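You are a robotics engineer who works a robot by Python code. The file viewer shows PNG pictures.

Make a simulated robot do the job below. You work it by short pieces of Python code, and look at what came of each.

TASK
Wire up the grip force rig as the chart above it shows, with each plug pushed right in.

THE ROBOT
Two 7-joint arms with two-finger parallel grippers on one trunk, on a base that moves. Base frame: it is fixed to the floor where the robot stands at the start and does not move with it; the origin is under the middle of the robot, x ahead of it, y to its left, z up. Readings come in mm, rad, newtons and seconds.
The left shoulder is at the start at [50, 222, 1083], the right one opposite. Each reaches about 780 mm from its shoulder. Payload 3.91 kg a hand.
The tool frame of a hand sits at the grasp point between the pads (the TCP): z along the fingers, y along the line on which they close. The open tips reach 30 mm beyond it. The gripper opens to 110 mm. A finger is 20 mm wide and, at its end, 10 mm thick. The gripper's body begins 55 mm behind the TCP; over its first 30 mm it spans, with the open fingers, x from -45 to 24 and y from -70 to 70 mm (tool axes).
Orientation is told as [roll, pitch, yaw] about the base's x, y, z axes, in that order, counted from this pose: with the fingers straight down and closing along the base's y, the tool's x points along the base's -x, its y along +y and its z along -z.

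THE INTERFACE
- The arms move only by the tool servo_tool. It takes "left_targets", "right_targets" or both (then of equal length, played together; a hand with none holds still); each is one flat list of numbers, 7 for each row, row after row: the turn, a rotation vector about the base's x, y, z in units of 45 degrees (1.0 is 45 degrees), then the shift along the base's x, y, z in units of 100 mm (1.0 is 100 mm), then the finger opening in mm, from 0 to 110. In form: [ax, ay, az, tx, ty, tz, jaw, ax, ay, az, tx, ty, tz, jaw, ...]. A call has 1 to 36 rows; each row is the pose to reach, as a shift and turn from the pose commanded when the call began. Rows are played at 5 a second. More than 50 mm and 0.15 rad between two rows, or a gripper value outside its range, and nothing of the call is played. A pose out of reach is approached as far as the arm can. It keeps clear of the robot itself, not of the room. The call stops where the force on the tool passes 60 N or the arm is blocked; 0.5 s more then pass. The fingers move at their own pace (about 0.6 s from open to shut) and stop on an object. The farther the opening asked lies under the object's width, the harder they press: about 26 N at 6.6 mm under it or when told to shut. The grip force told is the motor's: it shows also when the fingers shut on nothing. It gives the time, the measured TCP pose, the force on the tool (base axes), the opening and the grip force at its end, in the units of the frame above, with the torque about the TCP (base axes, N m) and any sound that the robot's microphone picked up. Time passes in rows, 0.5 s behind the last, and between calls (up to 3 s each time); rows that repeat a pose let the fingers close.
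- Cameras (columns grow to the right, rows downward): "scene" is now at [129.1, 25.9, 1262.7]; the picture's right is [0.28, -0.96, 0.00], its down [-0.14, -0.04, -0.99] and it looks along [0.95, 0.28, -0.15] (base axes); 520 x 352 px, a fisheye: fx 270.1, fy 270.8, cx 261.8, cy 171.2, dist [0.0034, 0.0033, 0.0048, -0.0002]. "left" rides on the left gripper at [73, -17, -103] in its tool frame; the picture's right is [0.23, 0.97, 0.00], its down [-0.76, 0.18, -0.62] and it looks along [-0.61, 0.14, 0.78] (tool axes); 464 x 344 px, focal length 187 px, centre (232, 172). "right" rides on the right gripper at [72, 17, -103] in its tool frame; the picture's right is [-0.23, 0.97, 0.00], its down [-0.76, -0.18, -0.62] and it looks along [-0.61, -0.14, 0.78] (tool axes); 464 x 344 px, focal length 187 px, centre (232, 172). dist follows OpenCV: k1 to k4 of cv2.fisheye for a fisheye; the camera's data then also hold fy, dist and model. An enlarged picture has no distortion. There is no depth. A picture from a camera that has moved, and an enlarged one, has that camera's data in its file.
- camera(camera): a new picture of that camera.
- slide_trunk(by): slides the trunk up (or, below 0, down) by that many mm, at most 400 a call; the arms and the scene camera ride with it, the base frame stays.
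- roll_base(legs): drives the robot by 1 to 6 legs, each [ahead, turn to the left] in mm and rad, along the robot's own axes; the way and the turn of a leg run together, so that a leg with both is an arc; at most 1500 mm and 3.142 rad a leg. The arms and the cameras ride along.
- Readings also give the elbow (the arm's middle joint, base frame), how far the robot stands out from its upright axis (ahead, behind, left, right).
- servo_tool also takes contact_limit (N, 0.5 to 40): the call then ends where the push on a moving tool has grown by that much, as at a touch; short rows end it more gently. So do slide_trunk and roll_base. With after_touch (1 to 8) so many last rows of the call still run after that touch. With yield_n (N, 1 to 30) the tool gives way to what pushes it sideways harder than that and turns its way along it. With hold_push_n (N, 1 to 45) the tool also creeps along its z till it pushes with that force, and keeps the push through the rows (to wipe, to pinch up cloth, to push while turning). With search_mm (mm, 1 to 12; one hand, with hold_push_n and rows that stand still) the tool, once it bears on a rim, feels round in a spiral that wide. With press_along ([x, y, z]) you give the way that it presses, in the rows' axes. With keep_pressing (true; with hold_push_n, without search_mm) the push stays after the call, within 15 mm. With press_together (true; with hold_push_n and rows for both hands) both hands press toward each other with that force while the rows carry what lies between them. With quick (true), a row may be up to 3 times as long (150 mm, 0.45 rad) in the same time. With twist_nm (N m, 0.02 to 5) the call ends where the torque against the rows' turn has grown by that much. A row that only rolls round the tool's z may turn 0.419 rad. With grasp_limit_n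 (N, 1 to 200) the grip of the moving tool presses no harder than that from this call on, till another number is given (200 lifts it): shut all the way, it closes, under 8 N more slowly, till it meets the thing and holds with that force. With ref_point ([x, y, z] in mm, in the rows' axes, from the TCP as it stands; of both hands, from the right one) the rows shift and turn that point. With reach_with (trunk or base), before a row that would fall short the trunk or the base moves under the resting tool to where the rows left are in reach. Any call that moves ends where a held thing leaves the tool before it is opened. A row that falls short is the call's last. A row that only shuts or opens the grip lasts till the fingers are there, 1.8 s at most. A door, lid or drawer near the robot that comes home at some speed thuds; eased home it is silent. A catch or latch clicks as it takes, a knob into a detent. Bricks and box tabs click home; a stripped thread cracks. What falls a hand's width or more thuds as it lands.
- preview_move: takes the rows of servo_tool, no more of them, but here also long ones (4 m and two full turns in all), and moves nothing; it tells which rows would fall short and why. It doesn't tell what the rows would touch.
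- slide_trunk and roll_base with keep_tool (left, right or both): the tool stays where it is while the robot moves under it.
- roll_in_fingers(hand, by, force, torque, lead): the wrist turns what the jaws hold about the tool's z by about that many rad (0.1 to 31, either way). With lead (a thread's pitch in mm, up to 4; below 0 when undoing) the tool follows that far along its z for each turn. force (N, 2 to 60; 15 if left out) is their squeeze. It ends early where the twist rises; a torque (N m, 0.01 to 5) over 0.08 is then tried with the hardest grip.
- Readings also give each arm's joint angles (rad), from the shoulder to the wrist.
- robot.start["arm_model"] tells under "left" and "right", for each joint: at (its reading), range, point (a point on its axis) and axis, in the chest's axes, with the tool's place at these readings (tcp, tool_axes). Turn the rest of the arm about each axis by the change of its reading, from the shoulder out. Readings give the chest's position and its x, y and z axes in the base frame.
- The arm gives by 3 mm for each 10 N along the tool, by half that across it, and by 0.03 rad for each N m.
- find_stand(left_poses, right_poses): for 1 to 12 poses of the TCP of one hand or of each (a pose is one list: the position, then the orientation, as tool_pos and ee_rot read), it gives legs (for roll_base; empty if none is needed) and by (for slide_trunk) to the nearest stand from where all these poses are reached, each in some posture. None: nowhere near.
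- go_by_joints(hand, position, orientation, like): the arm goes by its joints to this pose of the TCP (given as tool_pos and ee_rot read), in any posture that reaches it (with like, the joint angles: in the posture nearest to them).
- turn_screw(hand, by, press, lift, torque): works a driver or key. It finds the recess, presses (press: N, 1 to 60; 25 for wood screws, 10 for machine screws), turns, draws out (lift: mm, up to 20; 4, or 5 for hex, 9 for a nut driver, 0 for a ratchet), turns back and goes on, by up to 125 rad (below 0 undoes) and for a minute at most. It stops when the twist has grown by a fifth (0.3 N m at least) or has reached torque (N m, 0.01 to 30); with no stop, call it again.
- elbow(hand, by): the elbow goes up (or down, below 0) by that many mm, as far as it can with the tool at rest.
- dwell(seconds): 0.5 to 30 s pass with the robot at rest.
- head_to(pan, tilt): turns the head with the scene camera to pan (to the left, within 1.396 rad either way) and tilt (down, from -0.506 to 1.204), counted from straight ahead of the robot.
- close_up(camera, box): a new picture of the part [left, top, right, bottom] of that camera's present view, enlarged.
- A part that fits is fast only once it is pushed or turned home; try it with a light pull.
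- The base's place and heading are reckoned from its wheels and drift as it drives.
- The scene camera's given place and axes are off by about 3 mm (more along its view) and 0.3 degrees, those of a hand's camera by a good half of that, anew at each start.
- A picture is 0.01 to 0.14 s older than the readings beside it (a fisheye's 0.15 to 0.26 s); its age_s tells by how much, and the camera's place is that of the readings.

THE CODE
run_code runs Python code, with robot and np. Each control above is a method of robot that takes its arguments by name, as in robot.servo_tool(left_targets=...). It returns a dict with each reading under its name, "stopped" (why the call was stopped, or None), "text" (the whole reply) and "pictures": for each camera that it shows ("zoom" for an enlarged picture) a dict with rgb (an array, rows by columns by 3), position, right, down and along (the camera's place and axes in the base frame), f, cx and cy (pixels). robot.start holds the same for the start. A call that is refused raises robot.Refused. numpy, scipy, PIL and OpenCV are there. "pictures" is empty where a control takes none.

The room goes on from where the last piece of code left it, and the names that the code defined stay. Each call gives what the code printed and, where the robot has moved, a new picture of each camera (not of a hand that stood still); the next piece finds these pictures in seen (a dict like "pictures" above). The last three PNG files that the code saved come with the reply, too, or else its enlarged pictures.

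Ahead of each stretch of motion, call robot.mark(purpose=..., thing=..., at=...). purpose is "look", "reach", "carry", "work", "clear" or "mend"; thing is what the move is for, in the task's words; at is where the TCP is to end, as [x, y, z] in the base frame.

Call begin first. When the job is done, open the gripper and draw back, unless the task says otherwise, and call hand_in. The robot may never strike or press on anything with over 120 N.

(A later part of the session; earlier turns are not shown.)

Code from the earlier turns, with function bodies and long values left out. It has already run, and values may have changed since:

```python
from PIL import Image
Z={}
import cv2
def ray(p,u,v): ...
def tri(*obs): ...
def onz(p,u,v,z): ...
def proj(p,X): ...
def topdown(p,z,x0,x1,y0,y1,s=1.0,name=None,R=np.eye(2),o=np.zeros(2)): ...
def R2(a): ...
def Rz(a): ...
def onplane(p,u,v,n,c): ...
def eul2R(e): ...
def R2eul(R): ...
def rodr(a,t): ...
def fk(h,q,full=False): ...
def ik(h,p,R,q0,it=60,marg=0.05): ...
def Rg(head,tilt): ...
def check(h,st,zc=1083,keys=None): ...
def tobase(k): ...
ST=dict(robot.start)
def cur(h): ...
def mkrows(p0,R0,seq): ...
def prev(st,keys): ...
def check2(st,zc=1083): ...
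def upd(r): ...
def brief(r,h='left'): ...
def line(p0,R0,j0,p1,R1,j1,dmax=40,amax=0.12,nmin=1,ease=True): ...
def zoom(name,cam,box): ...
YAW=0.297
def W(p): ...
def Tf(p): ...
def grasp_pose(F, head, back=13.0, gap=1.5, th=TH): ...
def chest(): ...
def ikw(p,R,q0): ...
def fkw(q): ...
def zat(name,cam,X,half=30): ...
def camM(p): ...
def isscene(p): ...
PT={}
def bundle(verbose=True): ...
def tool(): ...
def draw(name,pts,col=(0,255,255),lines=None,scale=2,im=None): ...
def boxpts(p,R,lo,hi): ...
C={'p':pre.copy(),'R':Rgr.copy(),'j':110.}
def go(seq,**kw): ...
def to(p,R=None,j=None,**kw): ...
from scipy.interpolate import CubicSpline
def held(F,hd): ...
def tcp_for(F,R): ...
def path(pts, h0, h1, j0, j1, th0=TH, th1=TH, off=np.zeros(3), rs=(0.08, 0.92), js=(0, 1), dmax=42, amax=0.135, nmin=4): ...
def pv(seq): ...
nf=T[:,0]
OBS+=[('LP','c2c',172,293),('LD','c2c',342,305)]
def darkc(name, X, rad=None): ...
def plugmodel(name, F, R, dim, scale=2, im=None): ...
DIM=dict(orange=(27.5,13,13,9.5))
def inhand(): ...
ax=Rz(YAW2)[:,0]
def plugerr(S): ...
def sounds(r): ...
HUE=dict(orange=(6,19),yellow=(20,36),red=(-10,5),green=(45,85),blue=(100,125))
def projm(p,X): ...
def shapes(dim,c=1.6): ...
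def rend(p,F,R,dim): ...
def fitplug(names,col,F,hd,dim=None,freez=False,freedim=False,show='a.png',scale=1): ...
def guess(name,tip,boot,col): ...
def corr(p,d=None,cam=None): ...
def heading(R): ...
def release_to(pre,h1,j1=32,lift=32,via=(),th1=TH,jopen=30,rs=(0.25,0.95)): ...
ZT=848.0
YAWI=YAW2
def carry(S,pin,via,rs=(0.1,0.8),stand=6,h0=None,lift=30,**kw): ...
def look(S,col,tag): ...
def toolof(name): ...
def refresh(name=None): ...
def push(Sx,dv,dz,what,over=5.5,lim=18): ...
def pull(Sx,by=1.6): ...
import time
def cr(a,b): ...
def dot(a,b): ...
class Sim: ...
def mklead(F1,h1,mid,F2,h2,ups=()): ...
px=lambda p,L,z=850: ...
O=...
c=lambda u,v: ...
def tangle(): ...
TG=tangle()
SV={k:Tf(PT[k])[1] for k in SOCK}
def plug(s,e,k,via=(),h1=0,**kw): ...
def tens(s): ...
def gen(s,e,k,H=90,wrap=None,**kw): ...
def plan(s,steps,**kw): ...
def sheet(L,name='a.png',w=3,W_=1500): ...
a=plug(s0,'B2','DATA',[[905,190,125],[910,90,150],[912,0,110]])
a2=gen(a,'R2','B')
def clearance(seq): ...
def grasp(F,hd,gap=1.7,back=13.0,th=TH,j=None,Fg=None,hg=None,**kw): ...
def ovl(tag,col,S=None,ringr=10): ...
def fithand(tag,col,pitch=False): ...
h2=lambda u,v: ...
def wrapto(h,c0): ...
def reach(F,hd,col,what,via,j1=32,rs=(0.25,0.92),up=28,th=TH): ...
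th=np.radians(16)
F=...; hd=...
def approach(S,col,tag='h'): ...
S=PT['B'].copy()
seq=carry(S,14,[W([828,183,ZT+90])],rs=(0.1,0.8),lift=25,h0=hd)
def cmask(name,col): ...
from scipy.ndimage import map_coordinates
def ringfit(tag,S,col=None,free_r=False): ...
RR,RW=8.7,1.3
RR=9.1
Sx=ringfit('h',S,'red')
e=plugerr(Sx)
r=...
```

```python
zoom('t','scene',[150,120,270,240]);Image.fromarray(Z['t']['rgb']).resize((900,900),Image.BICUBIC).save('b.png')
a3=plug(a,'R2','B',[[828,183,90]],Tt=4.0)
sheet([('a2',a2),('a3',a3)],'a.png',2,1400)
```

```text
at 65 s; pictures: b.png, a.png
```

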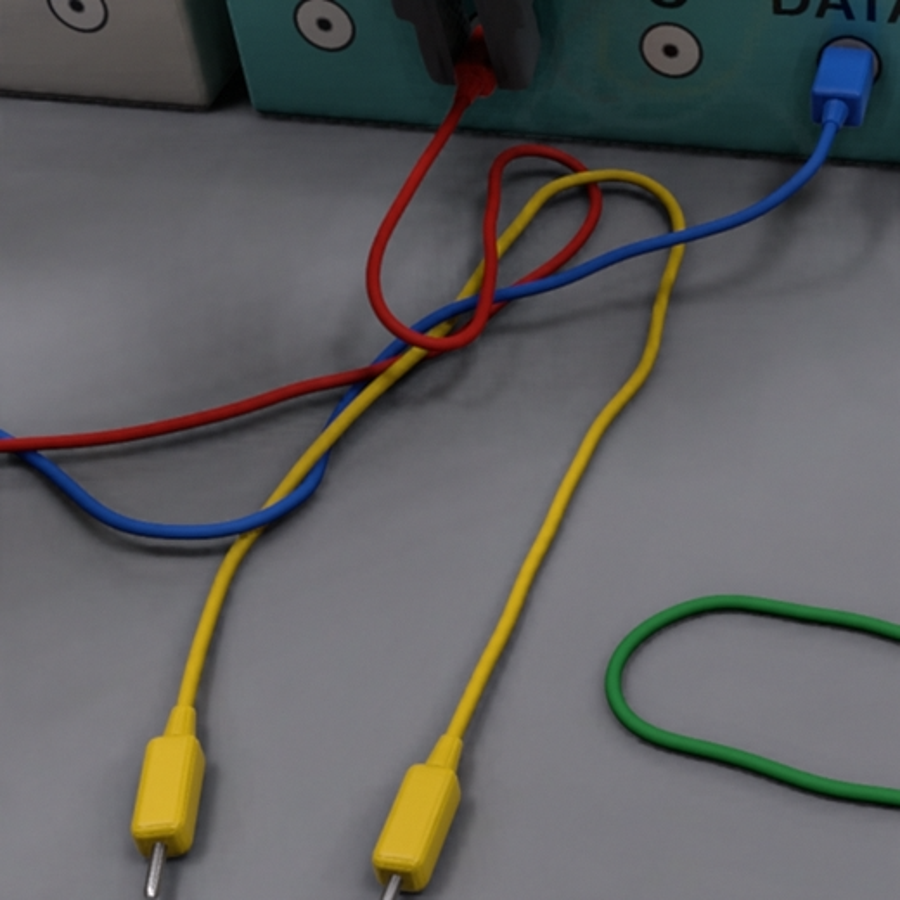

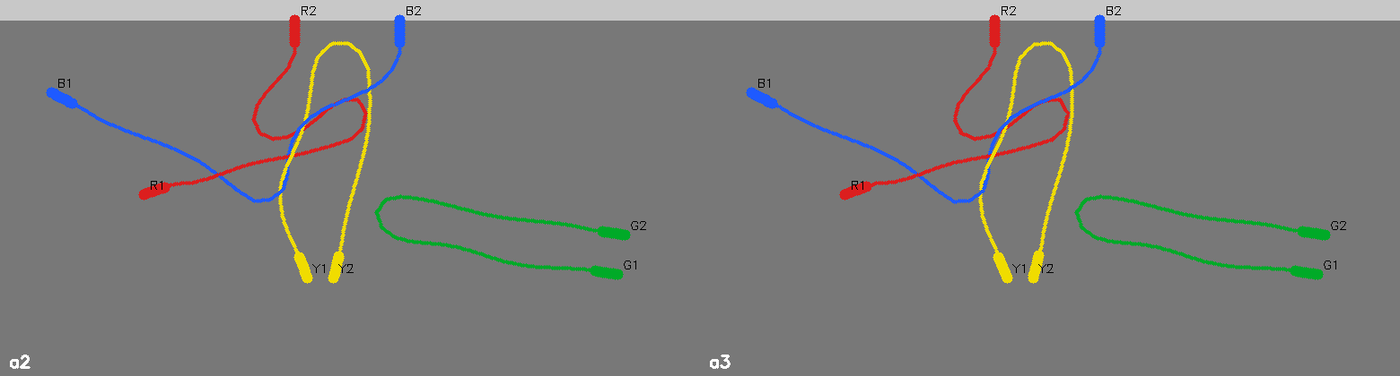

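```python
def access(s,e):
    F,h,pit,rol=s.pose(e);pts=[]
    for nm,(i0,i1) in s.rng.items():
        for i in range(i0,i1-1):
            if nm==e[0] and ((e[1]=='1' and i<i0+3) or (e[1]=='2' and i>i1-5)): continue
            pts+=[s.x[i]*(1-t)+s.x[i+1]*t for t in(0,.25,.5,.75)]
    q=(np.array(pts)*1000-F)@Rz(h);d_=np.hypot(np.maximum(np.abs(q[:,0]+14)-14,0),np.abs(q[:,1])).min()
    return '%s(%.0f,%.0f h%.0f r%.0f free%.0f)'%(e,F[0],F[1],np.degrees(h),rol,d_)
def variant(Lg,mu,muc):
    s=Sim(TG,Lg,mu,muc=muc);s.run(0.4);s=plug(s,'B2','DATA',[[905,190,125],[910,90,150],[912,0,110]]);return gen(s,'R2','B')
VS=[a2];t0=time.time()
for prm in [(0.085,0.5,0.6),(0.1,0.6,0.25)]: VS.append(variant(*prm))
def trial(s,steps):
    o=[]
    for st in steps:
        o.append(access(s,st[0]));s=gen(s,*st);o[-1]+=' T%.2f'%tens(s)
    print(' '.join(o),access(s,'G2'));return s
P1=[('B1','LD'),('R1','THUMB'),('Y2','INDEX'),('Y1','C')];P6=[('Y2','C'),('B1','LD'),('R1','THUMB'),('Y1','INDEX')]
E1=[trial(s,P1) for s in VS];print(time.time()-t0)
```

```text
B1(856,332 h62 r-1 free47) T0.16 R1(754,108 h95 r-1 free46) T0.30 Y2(645,22 h143 r1 free32) T0.28 Y1(755,91 h171 r0 free0) T0.16 G2(697,-309 h-99 r-0 free45)
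B1(857,332 h62 r-1 free47) T0.09 R1(751,100 h92 r0 free46) T0.21 Y2(659,34 h138 r1 free26) T0.21 Y1(734,77 h-179 r4 free1) T0.15 G2(698,-306 h-99 r-0 free45)
B1(851,330 h69 r-1 free47) T0.19 R1(753,108 h95 r-1 free47) T0.31 Y2(646,22 h145 r1 free39) T0.07 Y1(890,-86 h-82 r-15 free1) T0.07 G2(697,-307 h-99 r-0 free45)
128.19032192230225
at 65 s; pictures: none, as the robot has not moved
```

```python
E6=[trial(s,P6) for s in VS]
sheet([('P1',s) for s in E1]+[('P6',s) for s in E6],'a.png')
```

```text
Y2(650,18 h167 r1 free29) T0.07 B1(842,304 h69 r-1 free47) T0.16 R1(763,112 h94 r0 free46) T0.27 Y1(709,61 h171 r-0 free47) T0.25 G2(698,-306 h-99 r-0 free45)
Y2(661,8 h-167 r0 free40) T0.11 B1(854,330 h65 r-1 free47) T0.15 R1(759,101 h86 r-3 free29) T0.32 Y1(756,-82 h-115 r-4 free26) T0.34 G2(696,-315 h-101 r-0 free45)
Y2(652,21 h163 r1 free29) T0.10 B1(840,299 h69 r-2 free47) T0.20 R1(757,110 h92 r-0 free46) T0.33 Y1(696,63 h176 r-2 free46) T0.30 G2(698,-306 h-99 r-0 free45)
at 65 s; pictures: a.png
```

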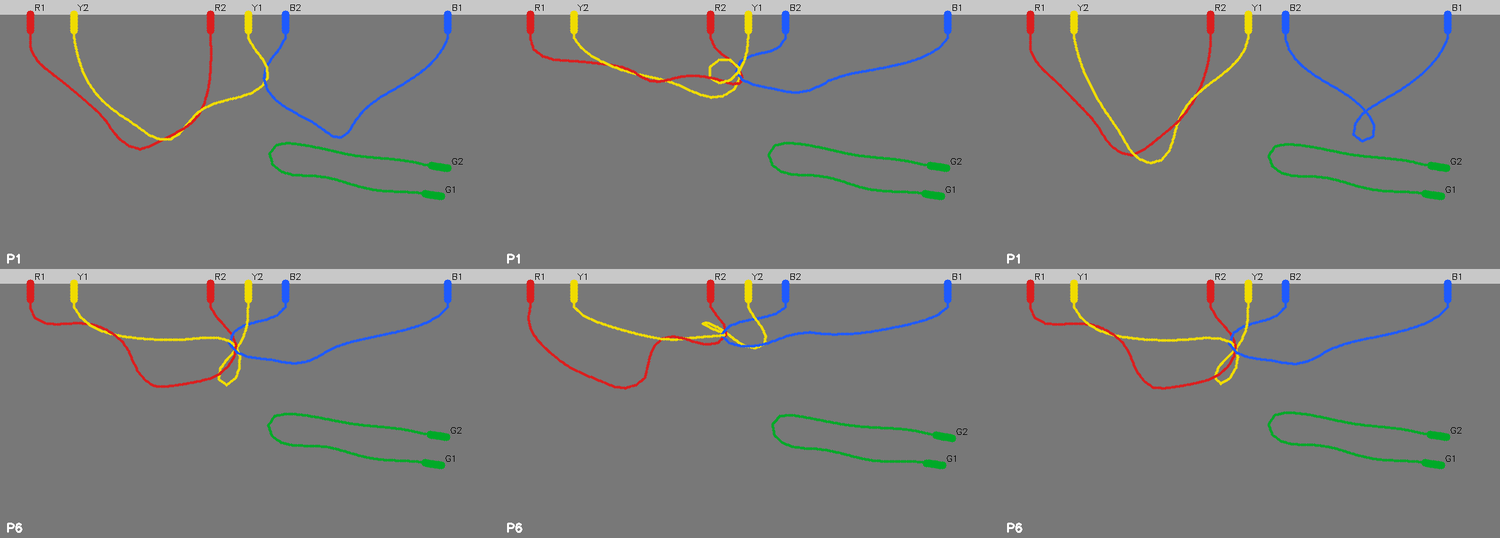

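```python
def trial(s,steps,keep=None):
    o=[]
    for st in steps:
        o.append(access(s,st[0]));s=gen(s,*st,wrap=np.radians(-42));o[-1]+=' T%.2f'%tens(s)
        if keep is not None: keep.append((st[0]+' '+st[1],s))
    print(' '.join(o),access(s,'G2'));return s
K=[];E6=[trial(s,P6,K) for s in VS]
sheet(K,'b.png',4,1600)
F,hd=guess('t',(384/900*520,920/900*520),(450/900*520,738/900*520),'yellow');zat('ys','scene',F-15*Rz(hd)[:,0],22)
F,hd=fitplug(['ys'],'yellow',F,hd)
```

```text
Y2(650,18 h167 r1 free29) T0.11 B1(843,305 h68 r-3 free47) T0.17 R1(744,94 h86 r-2 free33) T0.39 Y1(745,-48 h-131 r-6 free16) T0.41 G2(698,-306 h-99 r-0 free45)
Y2(661,8 h-167 r0 free40) T0.11 B1(854,330 h65 r-1 free47) T0.15 R1(759,101 h86 r-3 free29) T0.32 Y1(756,-82 h-115 r-4 free26) T0.34 G2(696,-315 h-101 r-0 free45)
Y2(652,21 h163 r1 free29) T0.15 B1(843,307 h69 r-5 free47) T0.20 R1(741,103 h89 r-4 free40) T0.19 Y1(838,-85 h-88 r0 free43) T0.13 G2(698,-306 h-99 r-0 free45)
yellow front [649.54   2.37 853.8 ] heading(table) -181.3 dim [27.5 11.2 11.6 14. ] x [-1.85 -0.2  -0.8 ]
at 65 s; pictures: b.png, a.png
```

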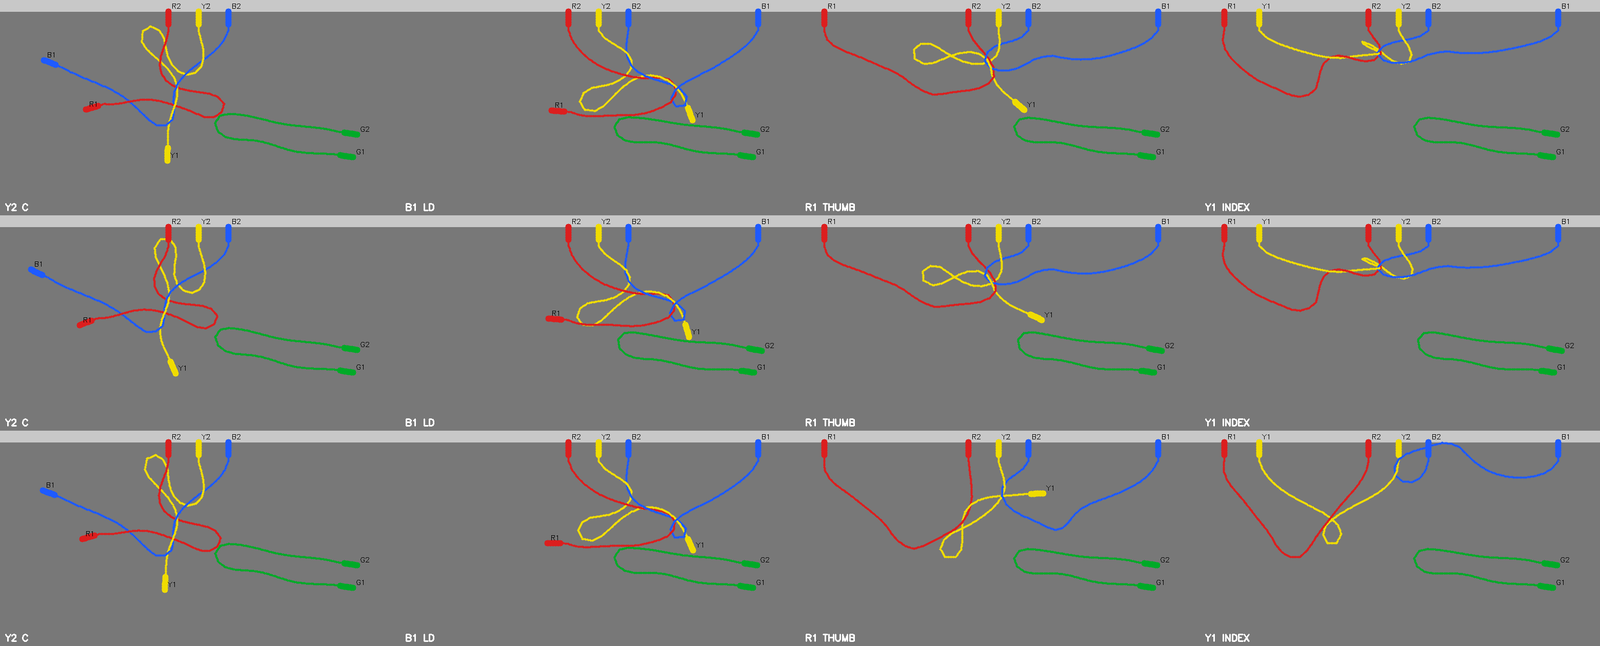

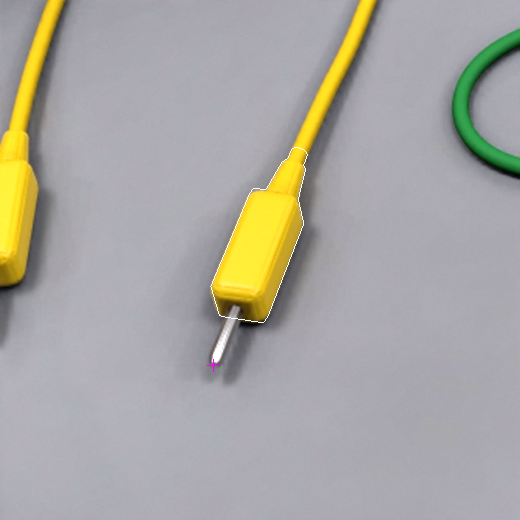

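```python
t0=time.time();K=[]
MID=[trial(s,[('B1','LD'),('R1','THUMB')],K) for s in VS]
for steps in ([('Y1','C'),('Y2','INDEX')],[('Y2','C'),('Y1','INDEX')],[('Y1','INDEX'),('Y2','C')]):
    print(steps)
    for s in MID: trial(s,steps,K)
print(time.time()-t0)
sheet(K[1:6:2]+K[6::2],'a.png',3,1500);sheet(K[7::2],'b.png',3,1300)
```

```text
B1(856,332 h62 r-1 free47) T0.16 R1(754,108 h95 r-1 free46) T0.30 G2(697,-309 h-99 r-0 free45)
B1(857,332 h62 r-1 free47) T0.09 R1(751,100 h92 r0 free46) T0.21 G2(698,-306 h-99 r-0 free45)
B1(851,330 h69 r-1 free47) T0.19 R1(753,108 h95 r-1 free47) T0.31 G2(697,-307 h-99 r-0 free45)
[('Y1', 'C'), ('Y2', 'INDEX')]
Y1(680,36 h-176 r-3 free32) T0.37 Y2(641,16 h155 r0 free51) T0.27 G2(697,-309 h-99 r-0 free45)
Y1(687,43 h-179 r-1 free26) T0.23 Y2(659,34 h138 r1 free51) T0.28 G2(698,-306 h-99 r-0 free45)
Y1(685,42 h-179 r-2 free39) T0.43 Y2(642,17 h155 r2 free51) T0.37 G2(697,-307 h-99 r-0 free45)
[('Y2', 'C'), ('Y1', 'INDEX')]
Y2(645,22 h143 r1 free32) T0.29 Y1(681,37 h-176 r-5 free46) T0.29 G2(697,-309 h-99 r-0 free45)
Y2(659,34 h138 r1 free26) T0.20 Y1(690,44 h-180 r-1 free46) T0.24 G2(698,-306 h-99 r-0 free45)
Y2(646,22 h145 r1 free39) T0.33 Y1(687,44 h-180 r-73 free47) T0.33 G2(697,-307 h-99 r-0 free45)
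[('Y1', 'INDEX'), ('Y2', 'C')]
Y1(680,36 h-176 r-3 free32) T0.24 Y2(639,-64 h-180 r67 free20) T0.23 G2(697,-309 h-99 r-0 free45)
Y1(687,43 h-179 r-1 free26) T0.19 Y2(662,23 h138 r86 free43) T0.14 G2(698,-306 h-99 r-0 free45)
Y1(685,42 h-179 r-2 free39) T0.26 Y2(719,-173 h-126 r83 free2) T0.30 G2(697,-307 h-99 r-0 free45)
207.88236737251282
at 65 s; pictures: a.png, b.png
```

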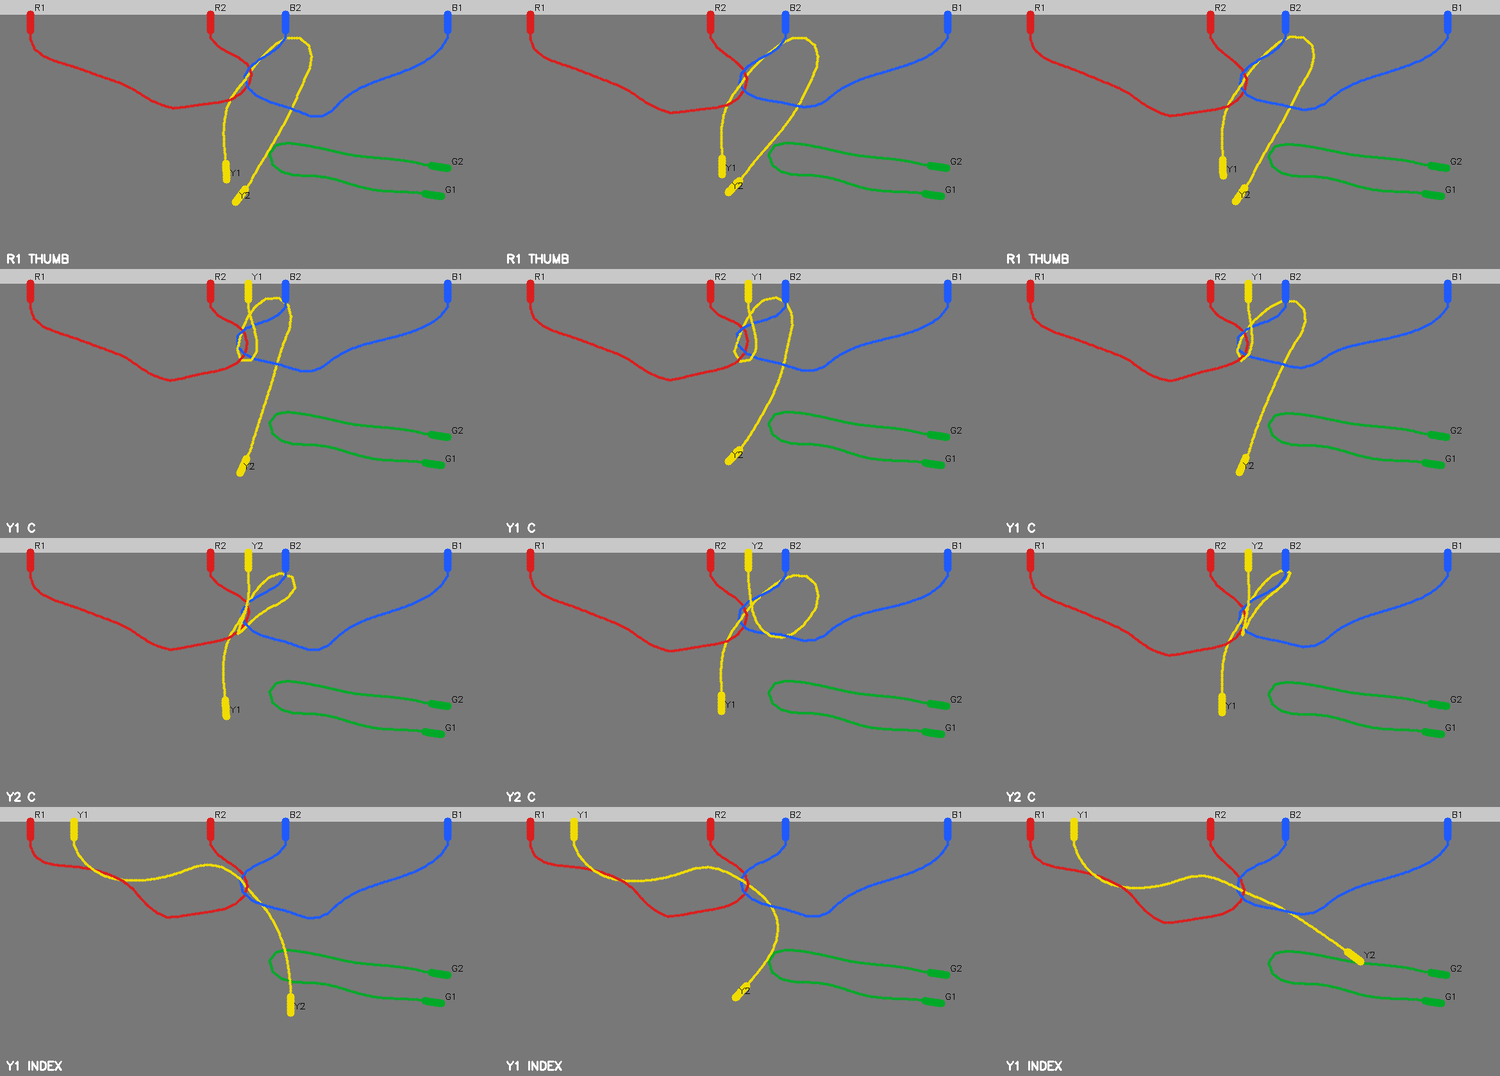

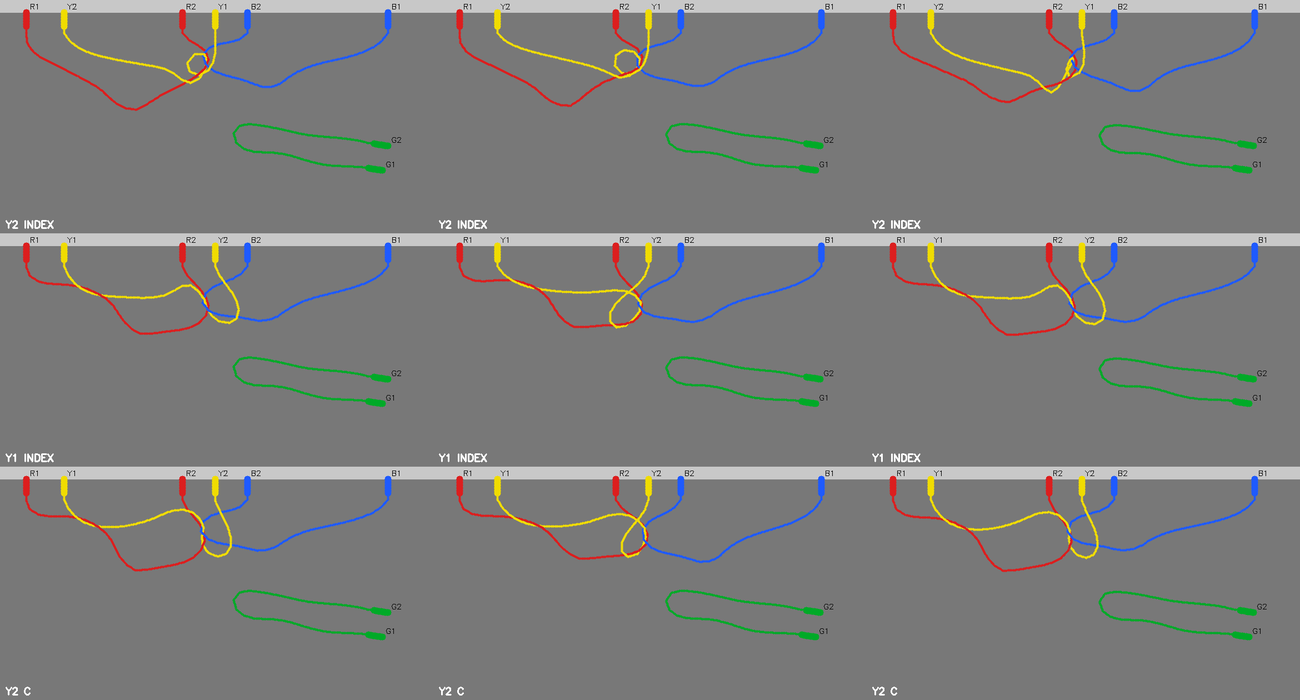

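```python
Z['S']=robot.camera(camera='scene')['pictures']['scene']
F,hd=guess('S',(103,144),(114,154),'blue');zat('bs','scene',F-15*Rz(hd)[:,0],22)
F,hd=fitplug(['bs'],'blue',F,hd,show='b.png')
th=np.radians(22)
out=reach(F,hd,'blue','blue lead, second plug',[W([865,200,948])],j1=36,th=th)
if out: F,hd=out
zat('chk','scene',PT['B'],22);Image.fromarray(Z['chk']['rgb']).save('c.png')
```

```text
blue front [857.03 326.26 854.  ] heading(table) 61.1 dim [28.5 15.7 12.  11. ] x [-2.04 -6.    0.35]
clear (np.float64(20.0), np.float64(29.7))
13 rows: every row is in reach
stopped: None | t 67.7 pos [719.2, 539.9, 908.9] rot [0.002, -0.386, 1.365] F [-0.2, -0.1, 0.8] T [0.01, 0.03, -0.02] w 36.0 g 0.1 q [1.88, 1.806, -1.791, 1.763, 1.129, -1.627, 1.456]
  table [845.72 305.79 908.9 ] err [ 0.42  0.74 -0.36] rot err [2.67 0.64 3.16]
[]
blue front [855.41 327.44 854.  ] heading(table) 62.4 dim [28.5 15.7 12.  11. ] x [-1.57  0.59  0.58]
at 68 s; pictures: scene, left, b.png, a.png, c.png
```

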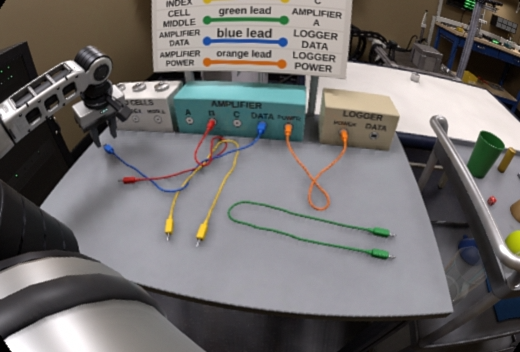

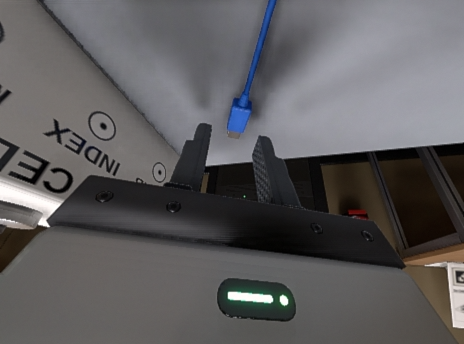

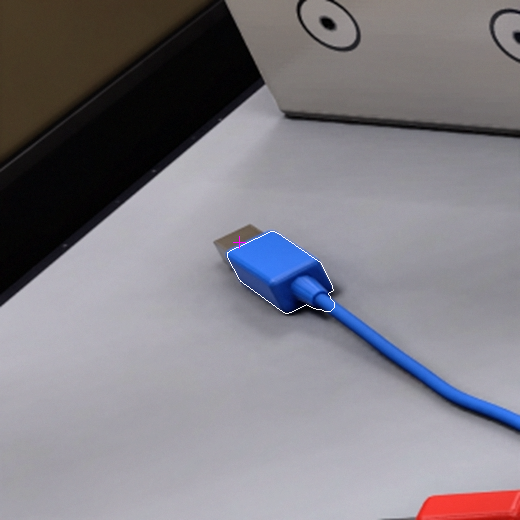

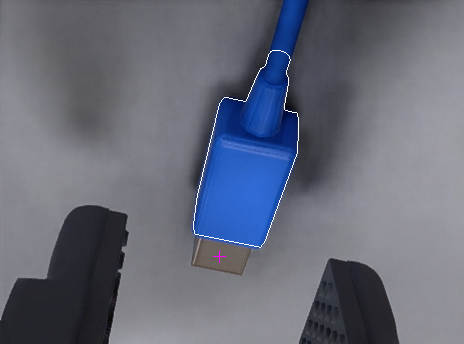

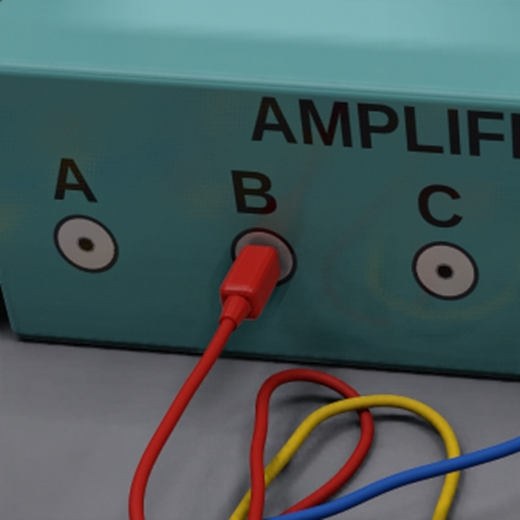

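```python
r=grasp(F,hd,th=th,gap=1.7);fithand('h0','blue')
o=[o for o in OBS if o[1]=='v1LD'][0];S=onplane(corr(o[1]),o[2],o[3],nf,938.8);print(Tf(S))
seq=carry(S,11,[W([865,10,ZT+95]),W([872,-235,ZT+82])],rs=(0.1,0.75),lift=25,h0=hd);print(clearance(seq));print([tuple(Tf(p_+R_@C['f']).round().astype(int).tolist()) for p_,R_,_ in seq[-8:]])
if r['left_gripper_width']>12 and pv(seq):
    robot.mark(purpose='carry',thing='blue lead, second plug, to LOGGER DATA',at=[float(x) for x in tcp_for(S,Rg(YAWI,th))])
    r=go(seq);print(sounds(r))
    zat('h','left',S-ax*12,29);fithand('h','blue',True);fithand('h','blue');Sx=ringfit('h',S,'blue');Image.fromarray(ovl('h','blue',Sx,10.4)).save('a.png');print(plugerr(Sx))
```

```text
clear (np.float64(43.6), np.float64(1.7))
stopped: None | t 69.4 pos [718.1, 539.2, 881.1] rot [0.001, -0.382, 1.388] F [0.3, 0.8, 0.6] T [0.0, 0.01, -0.02] w 14.9 g 25.8 q [1.838, 1.81, -1.847, 1.758, 1.126, -1.543, 1.508]
  table [844.46 305.44 881.1 ] err [ 0.29 -0.53 -0.16] rot err [-1.32  1.73  2.71]
f [-12.93   0.87  34.54] gap 1.6742153629751328
in-hand shift (left, up, pitch) [1.01 0.58]
[ 938.8  -309.1   888.18]
(np.float64(20.8), np.float64(15.9))
[(865, -101, 941), (864, -144, 938), (866, -186, 935), (870, -227, 931), (880, -264, 920), (894, -297, 900), (912, -311, 890), (922, -309, 889)]
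19 rows: every row is in reach
stopped: None | t 73.6 pos [949.2, -35.1, 914.9] rot [0.001, -0.381, 0.297] F [-0.5, 0.4, -0.8] T [0.02, 0.03, -0.02] w 14.8 g 25.8 q [1.669, 0.206, -1.714, 1.089, 1.339, -1.421, 1.365]
  table [ 897.37 -311.35  914.9 ] err [ 0.49 -1.16 -0.88] rot err [ 0.92  2.97 -1.53]
[]
in-hand shift (left, up, pitch) [-0.28  0.1  -1.88]
in-hand shift (left, up, pitch) [-0.32  0.57]
ring offset 1.2 1.4 r 9.10, visible 38
[-17.76  -1.17   0.56]
at 74 s; pictures: scene, left, a.png
```

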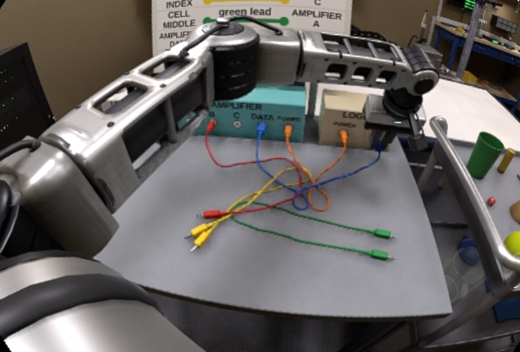

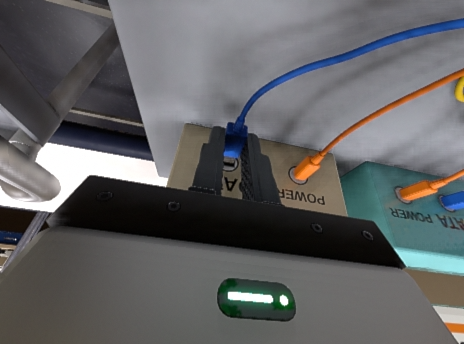

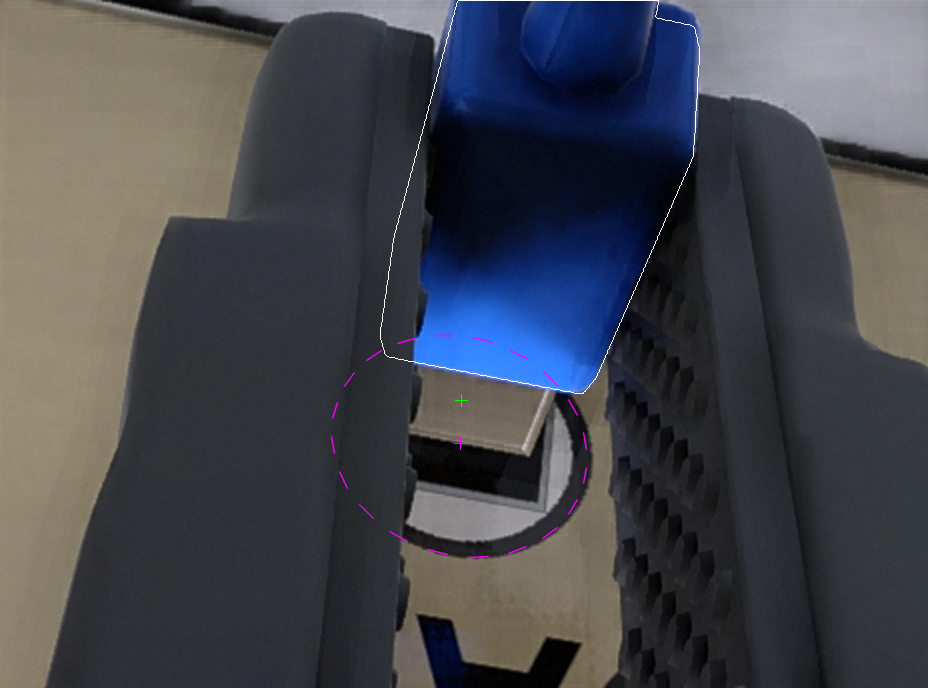

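```python
Su=Tf(S)[0];e=plugerr(Sx)
a_=Tf(onplane(corr('h'),*h2(528,455),nf,Su+e[0]+11));b_=Tf(onplane(corr('h'),*h2(539,503),nf,Su));print(a_-b_)
dv=(-(a_-b_)[1]-0.5-e[1])/2;dz=(-(a_-b_)[2]-0.4-e[2])/2;print(dv,dz)
r=push(Sx,dv,dz,'blue plug into LOGGER DATA')
if any('snap' in s for s in sounds(r)): r=pull(Sx,2.2)
zoom('t','scene',[180,150,345,265]);Image.fromarray(Z['t']['rgb']).resize((1040,1040),Image.BICUBIC).save('b.png')
```

```text
[-6.76 -2.38  0.14]
1.5221848834075433 -0.5493446572120433
stopped: None | t 75.8 pos [965.0, -27.5, 915.5] rot [0.003, -0.368, 0.294] F [-10.6, -0.9, -1.9] T [-0.02, 0.29, 0.02] w 14.8 g 26.5 q [1.653, 0.18, -1.7, 0.97, 1.351, -1.41, 1.272]
  table [ 914.7  -308.71  915.5 ] err [-5.44 -0.09  0.27] rot err [ 2.8  15.97 -3.8 ]
F table [-10.4    2.24  -1.9 ] plug-socket [ 0.41 -0.09 -0.5 ] ['heard: snap']
stopped: None | t 76.3 pos [964.6, -27.4, 915.0] rot [-0.003, -0.383, 0.295] F [5.0, -0.8, -3.4] T [-0.09, -0.03, -0.11] w 14.8 g 25.4 q [1.677, 0.192, -1.738, 1.007, 1.368, -1.388, 1.3]
  table [ 914.35 -308.49  915.  ] err [ 1.85  0.14 -0.23] rot err [-2.78  0.97 -5.02]
pull: F table [ 4.55 -2.23 -3.4 ] plug-socket [ 0.45 -0.06 -0.64] []
at 76 s; pictures: scene, left, b.png
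```

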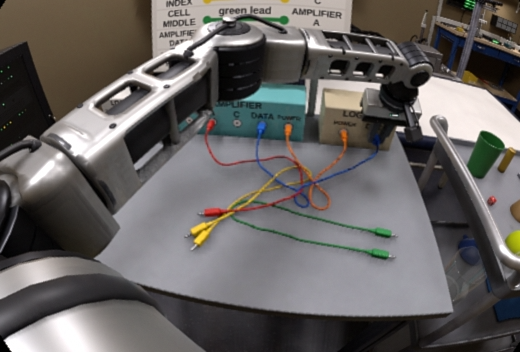

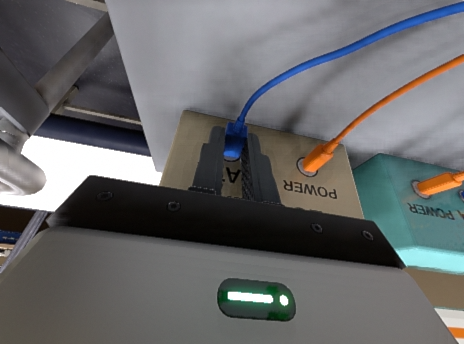

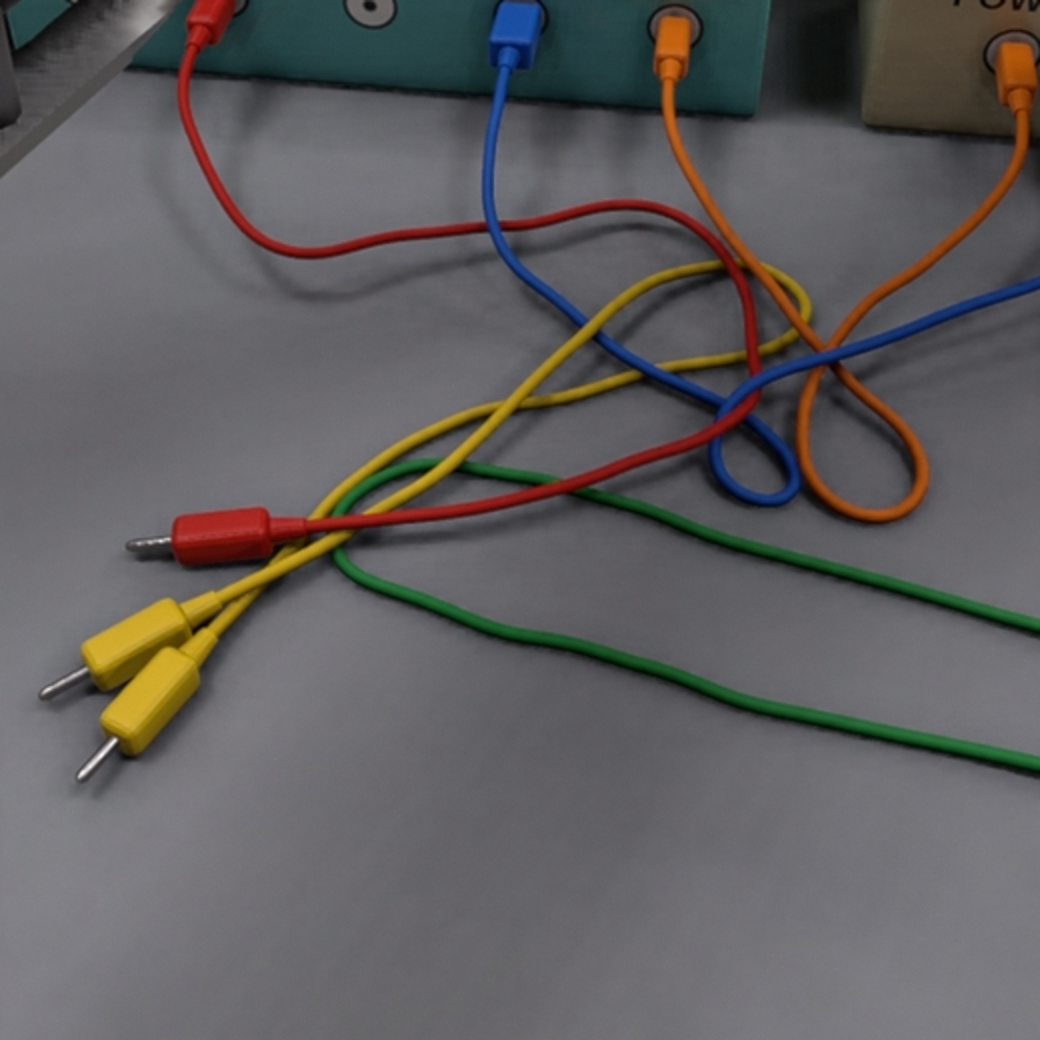

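```python
F,hd=guess('t',(127/2,547/2),(305/2,527/2),'red');zat('rs','scene',F-15*Rz(hd)[:,0]+W([-15,0,0]),27)
F,hd=fitplug(['rs'],'red',F,hd,show='b.png')
def topv(name,F,hd,z,x0=-70,x1=35,y0=-40,y1=60,s=7):
    im=topdown(corr(name),z,x0,x1,y0,y1,s,R=R2(hd),o=F[:2]);im=np.clip(im*1.4,0,255).astype(np.uint8)
    for x in range(int(np.ceil(x0/10))*10,x1,10): cv2.line(im,(0,int((x1-x)*s)),(im.shape[1],int((x1-x)*s)),(255,255,255),1);cv2.putText(im,str(x),(2,int((x1-x)*s)-2),0,0.4,(0,0,0))
    for y in range(int(np.ceil(y0/10))*10,y1,10): cv2.line(im,(int((y1-y)*s),0),(int((y1-y)*s),im.shape[0]),(255,255,255),1);cv2.putText(im,str(y),(int((y1-y)*s)+2,12),0,0.4,(0,0,0))
    return im
Image.fromarray(topv('rs',F,hd,ZT+5)).save('a.png')
```

```text
red front [702.59   9.21 853.8 ] heading(table) 106.8 dim [27.5 11.2 11.6 14. ] x [-0.12  0.33  0.12]
at 76 s; pictures: b.png, a.png
```

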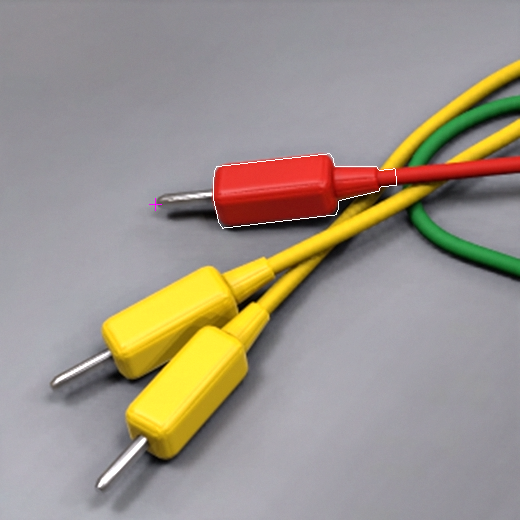

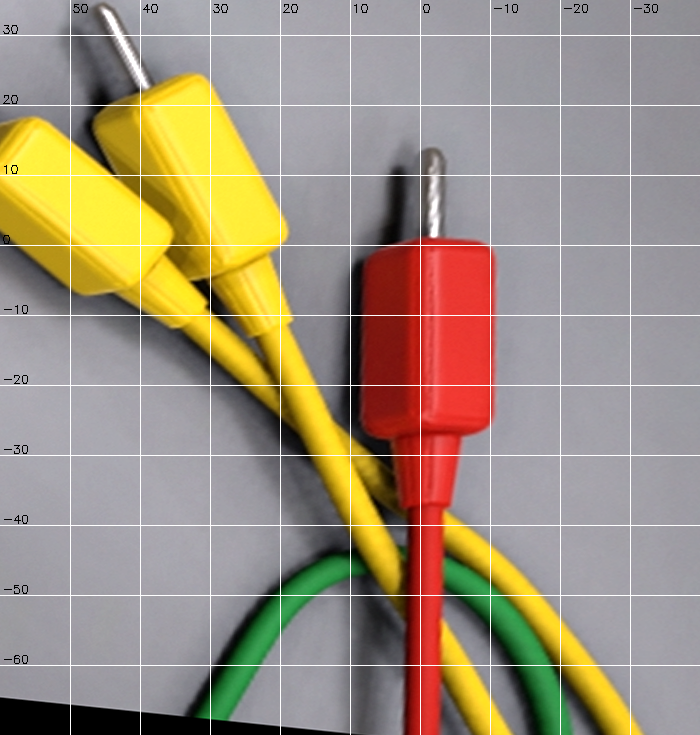

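```python
for thd in (22,15,8):
    th=np.radians(thd);pg,Rgr=grasp_pose(F,hd,gap=1.7,th=th)
    seq=release_to(pg+[0,0,28],hd,j1=24,via=[W([850,-270,965]),W([730,-50,945])],rs=(0.25,0.92),th1=th)+[(pg,Rgr,24)]
    print(thd);pv(seq)
    for q0 in ([1.8,1.,-1.9,1.9,1.4,-1.7,2.8],[1.,1.,-1.,2.1,1.4,-1.7,2.8],[0.5,1.2,-0.6,2.1,1.4,-1.7,2.8]): print(ikw(pg,Rgr,q0))
```

```text
22
21 rows: left hand would fall short: row 17, 18, 19, 20, 21 (row 17: joint 3, 7 at its end (1 is at the shoulder); short by 10.0 mm and 0.07 rad; another posture of the arm reaches the last pose; with reach_with the robot looks for a place from which the rows are in reach)
(array([ 2.24,  0.85, -2.45,  2.18,  1.85, -1.43,  2.95]), np.float64(0.2750607867326219), np.float64(0.42228721121643864), np.float64(0.04999999999999982))
(array([ 1.86,  1.02, -1.99,  2.18,  1.71, -1.72,  2.95]), np.float64(0.18930794181606894), np.float64(0.48278909510219853), np.float64(0.04999999999999982))
(array([ 1.78,  1.04, -1.9 ,  2.18,  1.69, -1.76,  2.95]), np.float64(0.1893174685521836), np.float64(0.48837036024286), np.float64(0.04999999999999982))
15
21 rows: left hand would fall short: row 17, 18, 19, 20, 21 (row 17: joint 3, 7 at its end (1 is at the shoulder); short by 10.0 mm and 0.07 rad; another posture of the arm reaches the last pose; with reach_with the robot looks for a place from which the rows are in reach)
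(array([ 1.9 ,  1.12, -2.  ,  2.24,  1.67, -1.63,  2.95]), np.float64(0.17534257703272493), np.float64(0.4516289092284697), np.float64(0.04999999999999982))
(array([ 1.51,  1.15, -1.56,  2.24,  1.59, -1.8 ,  2.95]), np.float64(0.18294818013606864), np.float64(0.46201359548720367), np.float64(0.04999999999999982))
(array([ 1.42,  1.15, -1.45,  2.24,  1.58, -1.84,  2.95]), np.float64(0.18466159876926477), np.float64(0.4624945194478273), np.float64(0.04999999999999982))
8
21 rows: left hand would fall short: row 17, 18, 19, 20, 21 (row 17: joint 3, 7 at its end (1 is at the shoulder); short by 10.0 mm and 0.07 rad; another posture of the arm reaches the last pose; with reach_with the robot looks for a place from which the rows are in reach)
(array([ 1.67,  1.26, -1.73,  2.31,  1.59, -1.64,  2.95]), np.float64(0.16668646731708553), np.float64(0.41461792485058163), np.float64(0.04999999999999982))
(array([ 1.23,  1.24, -1.24,  2.31,  1.53, -1.78,  2.95]), np.float64(0.16794866133917366), np.float64(0.41245999811379547), np.float64(0.04999999999999982))
(array([ 1.05,  1.22, -1.04,  2.31,  1.5 , -1.85,  2.95]), np.float64(0.16730405427801376), np.float64(0.40840284804220367), np.float64(0.04999999999999982))
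at 76 s; pictures: scene
```

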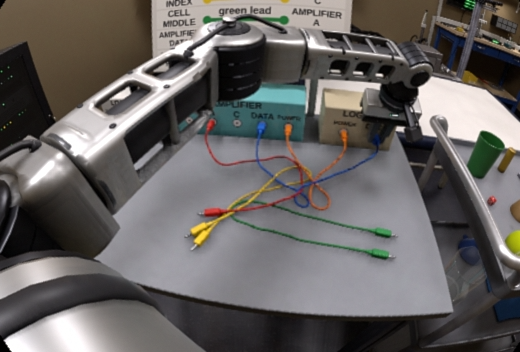

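```python
tp=lambda L,nm='t',k=2:[Tf(onz(corr(nm),u/k,v/k,ZT+z))-[0,0,ZT] for u,v,z in L]
def setlead(s,nm,F1,h1,mid,F2,h2):
    dv=lambda h:np.array([np.cos(h),np.sin(h),0]);P=np.array([np.array(F1)-37.5*dv(h1)]+list(mid)+[np.array(F2)-37.5*dv(h2)])
    from scipy.interpolate import PchipInterpolator
    t=np.r_[0,np.cumsum(np.linalg.norm(np.diff(P,axis=0),axis=1))];D=CubicSpline(t,P,bc_type='natural')(np.linspace(0,t[-1],800));D[:,2]=np.interp(np.linspace(0,t[-1],800),t,P[:,2])
    sl=np.r_[0,np.cumsum(np.linalg.norm(np.diff(D,axis=0),axis=1))];i0,i1=s.rng[nm];ss=np.linspace(0,sl[-1],i1-i0-2)
    X=np.vstack([F1,np.c_[[np.interp(ss,sl,D[:,k]) for k in range(3)]].T,F2])/1000;s.x[i0:i1]=X;sg=np.where((s.a>=i0)&(s.a<i1))[0];print(nm,'length',sl[-1].round(),(s.l[sg[1:-1]].sum()*1000).round())
    for k,g in enumerate(sg):
        tt=X[k+1]-X[k];s.l[g]=np.linalg.norm(tt);tt/=s.l[g];l=np.cross([0,0,1],tt);l/=np.linalg.norm(l);s.Q[g]=np.c_[tt,l,np.cross(tt,l)]
TG['O']=O
rel=lambda X:Tf(X)-[0,0,ZT]
sk=lambda k:[938,SV[k],40]
Fya,hya=guess('t',(40/2,696/2),(220/2,600/2),'yellow');Fyb,hyb=guess('t',(79/2,778/2),(215/2,632/2),'yellow')
Z['S']=robot.camera(camera='scene')['pictures']['scene']
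Fg1,hg1=guess('S',(395,258),(367,253),'green');Fg2,hg2=guess('S',(397,236),(370,231),'green')
def state(Lg,mu,muc):
    s=Sim(TG,Lg,mu,muc=muc)
    setlead(s,'R',rel(F),hd-YAW,tp([(380,517,12),(480,505,10),(570,485,8),(660,455,10),(720,425,13),(750,395,12),(753,340,9),(742,285,8),(700,230,6),(650,206,6),(600,208,8),(500,226,10),(400,236,16),(310,252,22),(250,238,26),(205,170,32),(184,100,38)]),sk('B'),0)
    setlead(s,'B',sk('LD'),0,[[865,-300,35]]+tp([(1040,283,24),(950,315,20),(870,345,18),(800,366,19),(752,387,19),(720,420,7),(716,455,4),(735,488,2),(770,500,2),(795,480,2),(785,445,2),(745,415,2),(700,395,3),(645,368,7),(590,330,7),(530,280,12),(495,235,22),(490,160,32)]),sk('DATA'),0)
    setlead(s,'Y',rel(Fya),hya-YAW,tp([(300,560,7),(380,510,7),(450,463,7),(510,405,8),(590,332,13),(640,288,7),(700,268,3),(745,265,2),(790,283,2),(805,315,2),(780,347,2),(750,357,2),(690,363,2),(640,376,2),(550,398,2),(510,406,2),(440,428,2),(370,470,2),(315,520,2),(270,575,2)]),rel(Fyb),hyb-YAW)
    setlead(s,'G',rel(Fg1),hg1-YAW,tp([(1040,762,2),(900,735,2),(760,708,2),(680,680,2),(520,635,2),(380,590,2),(337,548,2),(355,497,2),(430,464,2),(570,487,2),(720,540,2),(880,582,2),(1040,627,2)]),rel(Fg2),hg2-YAW)
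    setlead(s,'O',sk('LP'),0,tp([(1015,170,34),(950,245,20),(870,300,8),(825,360,2),(803,425,2),(820,490,2),(880,515,2),(922,470,2),(890,410,2),(825,352,8),(790,310,10),(735,240,15),(675,130,30)]),sk('POWER'),0)
    for e,k in dict(R2='B',B1='LD',B2='DATA',O1='LP',O2='POWER').items(): s.setfix(e,sk(k),0)
    s.run(0.6);return s
V2=[state(0.093,0.5,0.4),state(0.085,0.6,0.6)];K=[]
for s in V2:
    K.append(('now',s))
    for wr in(0,-np.pi):
        s1=gen(s,'R1','THUMB',wrap=wr);print(wr,tens(s1).round(2),access(s1,'Y1'),access(s1,'Y2'));K.append(('R1 CW' if wr==0 else 'R1 CCW',s1))
sheet(K,'a.png',3,1600)
```

```text
R length 507.0 491.0
B length 488.0 477.0
Y length 493.0 500.0
G length 500.0 502.0
O length 400.0 389.0
R length 507.0 491.0
B length 488.0 477.0
Y length 493.0 500.0
G length 500.0 502.0
O length 400.0 389.0
0 0.1 Y1(677,36 h-165 r2 free10) Y2(664,14 h-158 r-2 free14)
-3.141592653589793 0.1 Y1(681,46 h-168 r3 free8) Y2(666,29 h-163 r-3 free11)
0 0.11 Y1(662,4 h-158 r2 free8) Y2(647,-13 h-156 r-2 free9)
-3.141592653589793 0.21 Y1(665,11 h-165 r-1 free17) Y2(639,3 h158 r1 free17)
at 76 s; pictures: a.png
```

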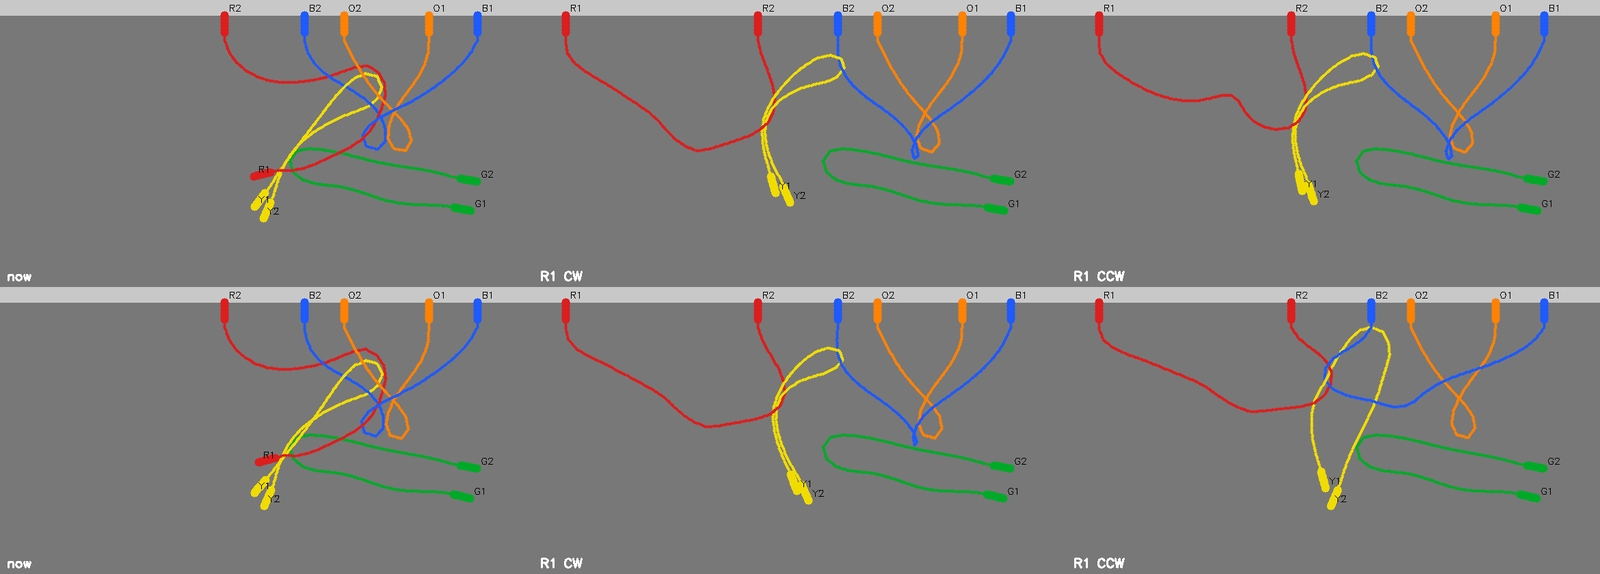

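```python
th=np.radians(15);hdw=hd-2*np.pi if hd>0 else hd
dd=Rz(hd)[:,0];ll=Rz(hd)[:,1]
pg,Rgr=grasp_pose(F+6*dd-4.5*ll,hdw,gap=1.7,th=th)
pm,_=cur('left');p0=C['p']+ax*((pm-C['p'])@ax)
seq=[(p0,C['R'],32)]+path([p0,p0+[0,0,32]-ax*10,W([835,-262,962]),W([735,-70,950]),pg+[0,0,26]],heading(C['R']),hdw,32,24,th0=C['th'],th1=th,rs=(0.2,0.97),js=(0.4,0.9),amax=0.147)
print(len(seq),clearance(seq[2:]))
def pvl(seq):
    k=max(1,int(np.ceil(len(seq)/35)));return pv(seq[::-k][::-1])
def gol(seq,**kw):
    if len(seq)<=36: return go(seq,**kw)
    k=len(seq)-36;go(seq[:max(k,2)],**kw);return go(seq[max(k,2):],**kw)
print(pvl(seq+[(pg,Rgr,24)]))
```

```text
35 (np.float64(22.3), np.float64(27.7))
18 rows: left hand would fall short: row 13, 14, 15, 16, 17, 18 (row 13: joint 3, 7 at its end (1 is at the shoulder); short by 6.0 mm and 1.309 rad; another posture of the arm reaches the last pose; with reach_with the robot looks for a place from which the rows are in reach)
False
at 76 s; pictures: scene
```

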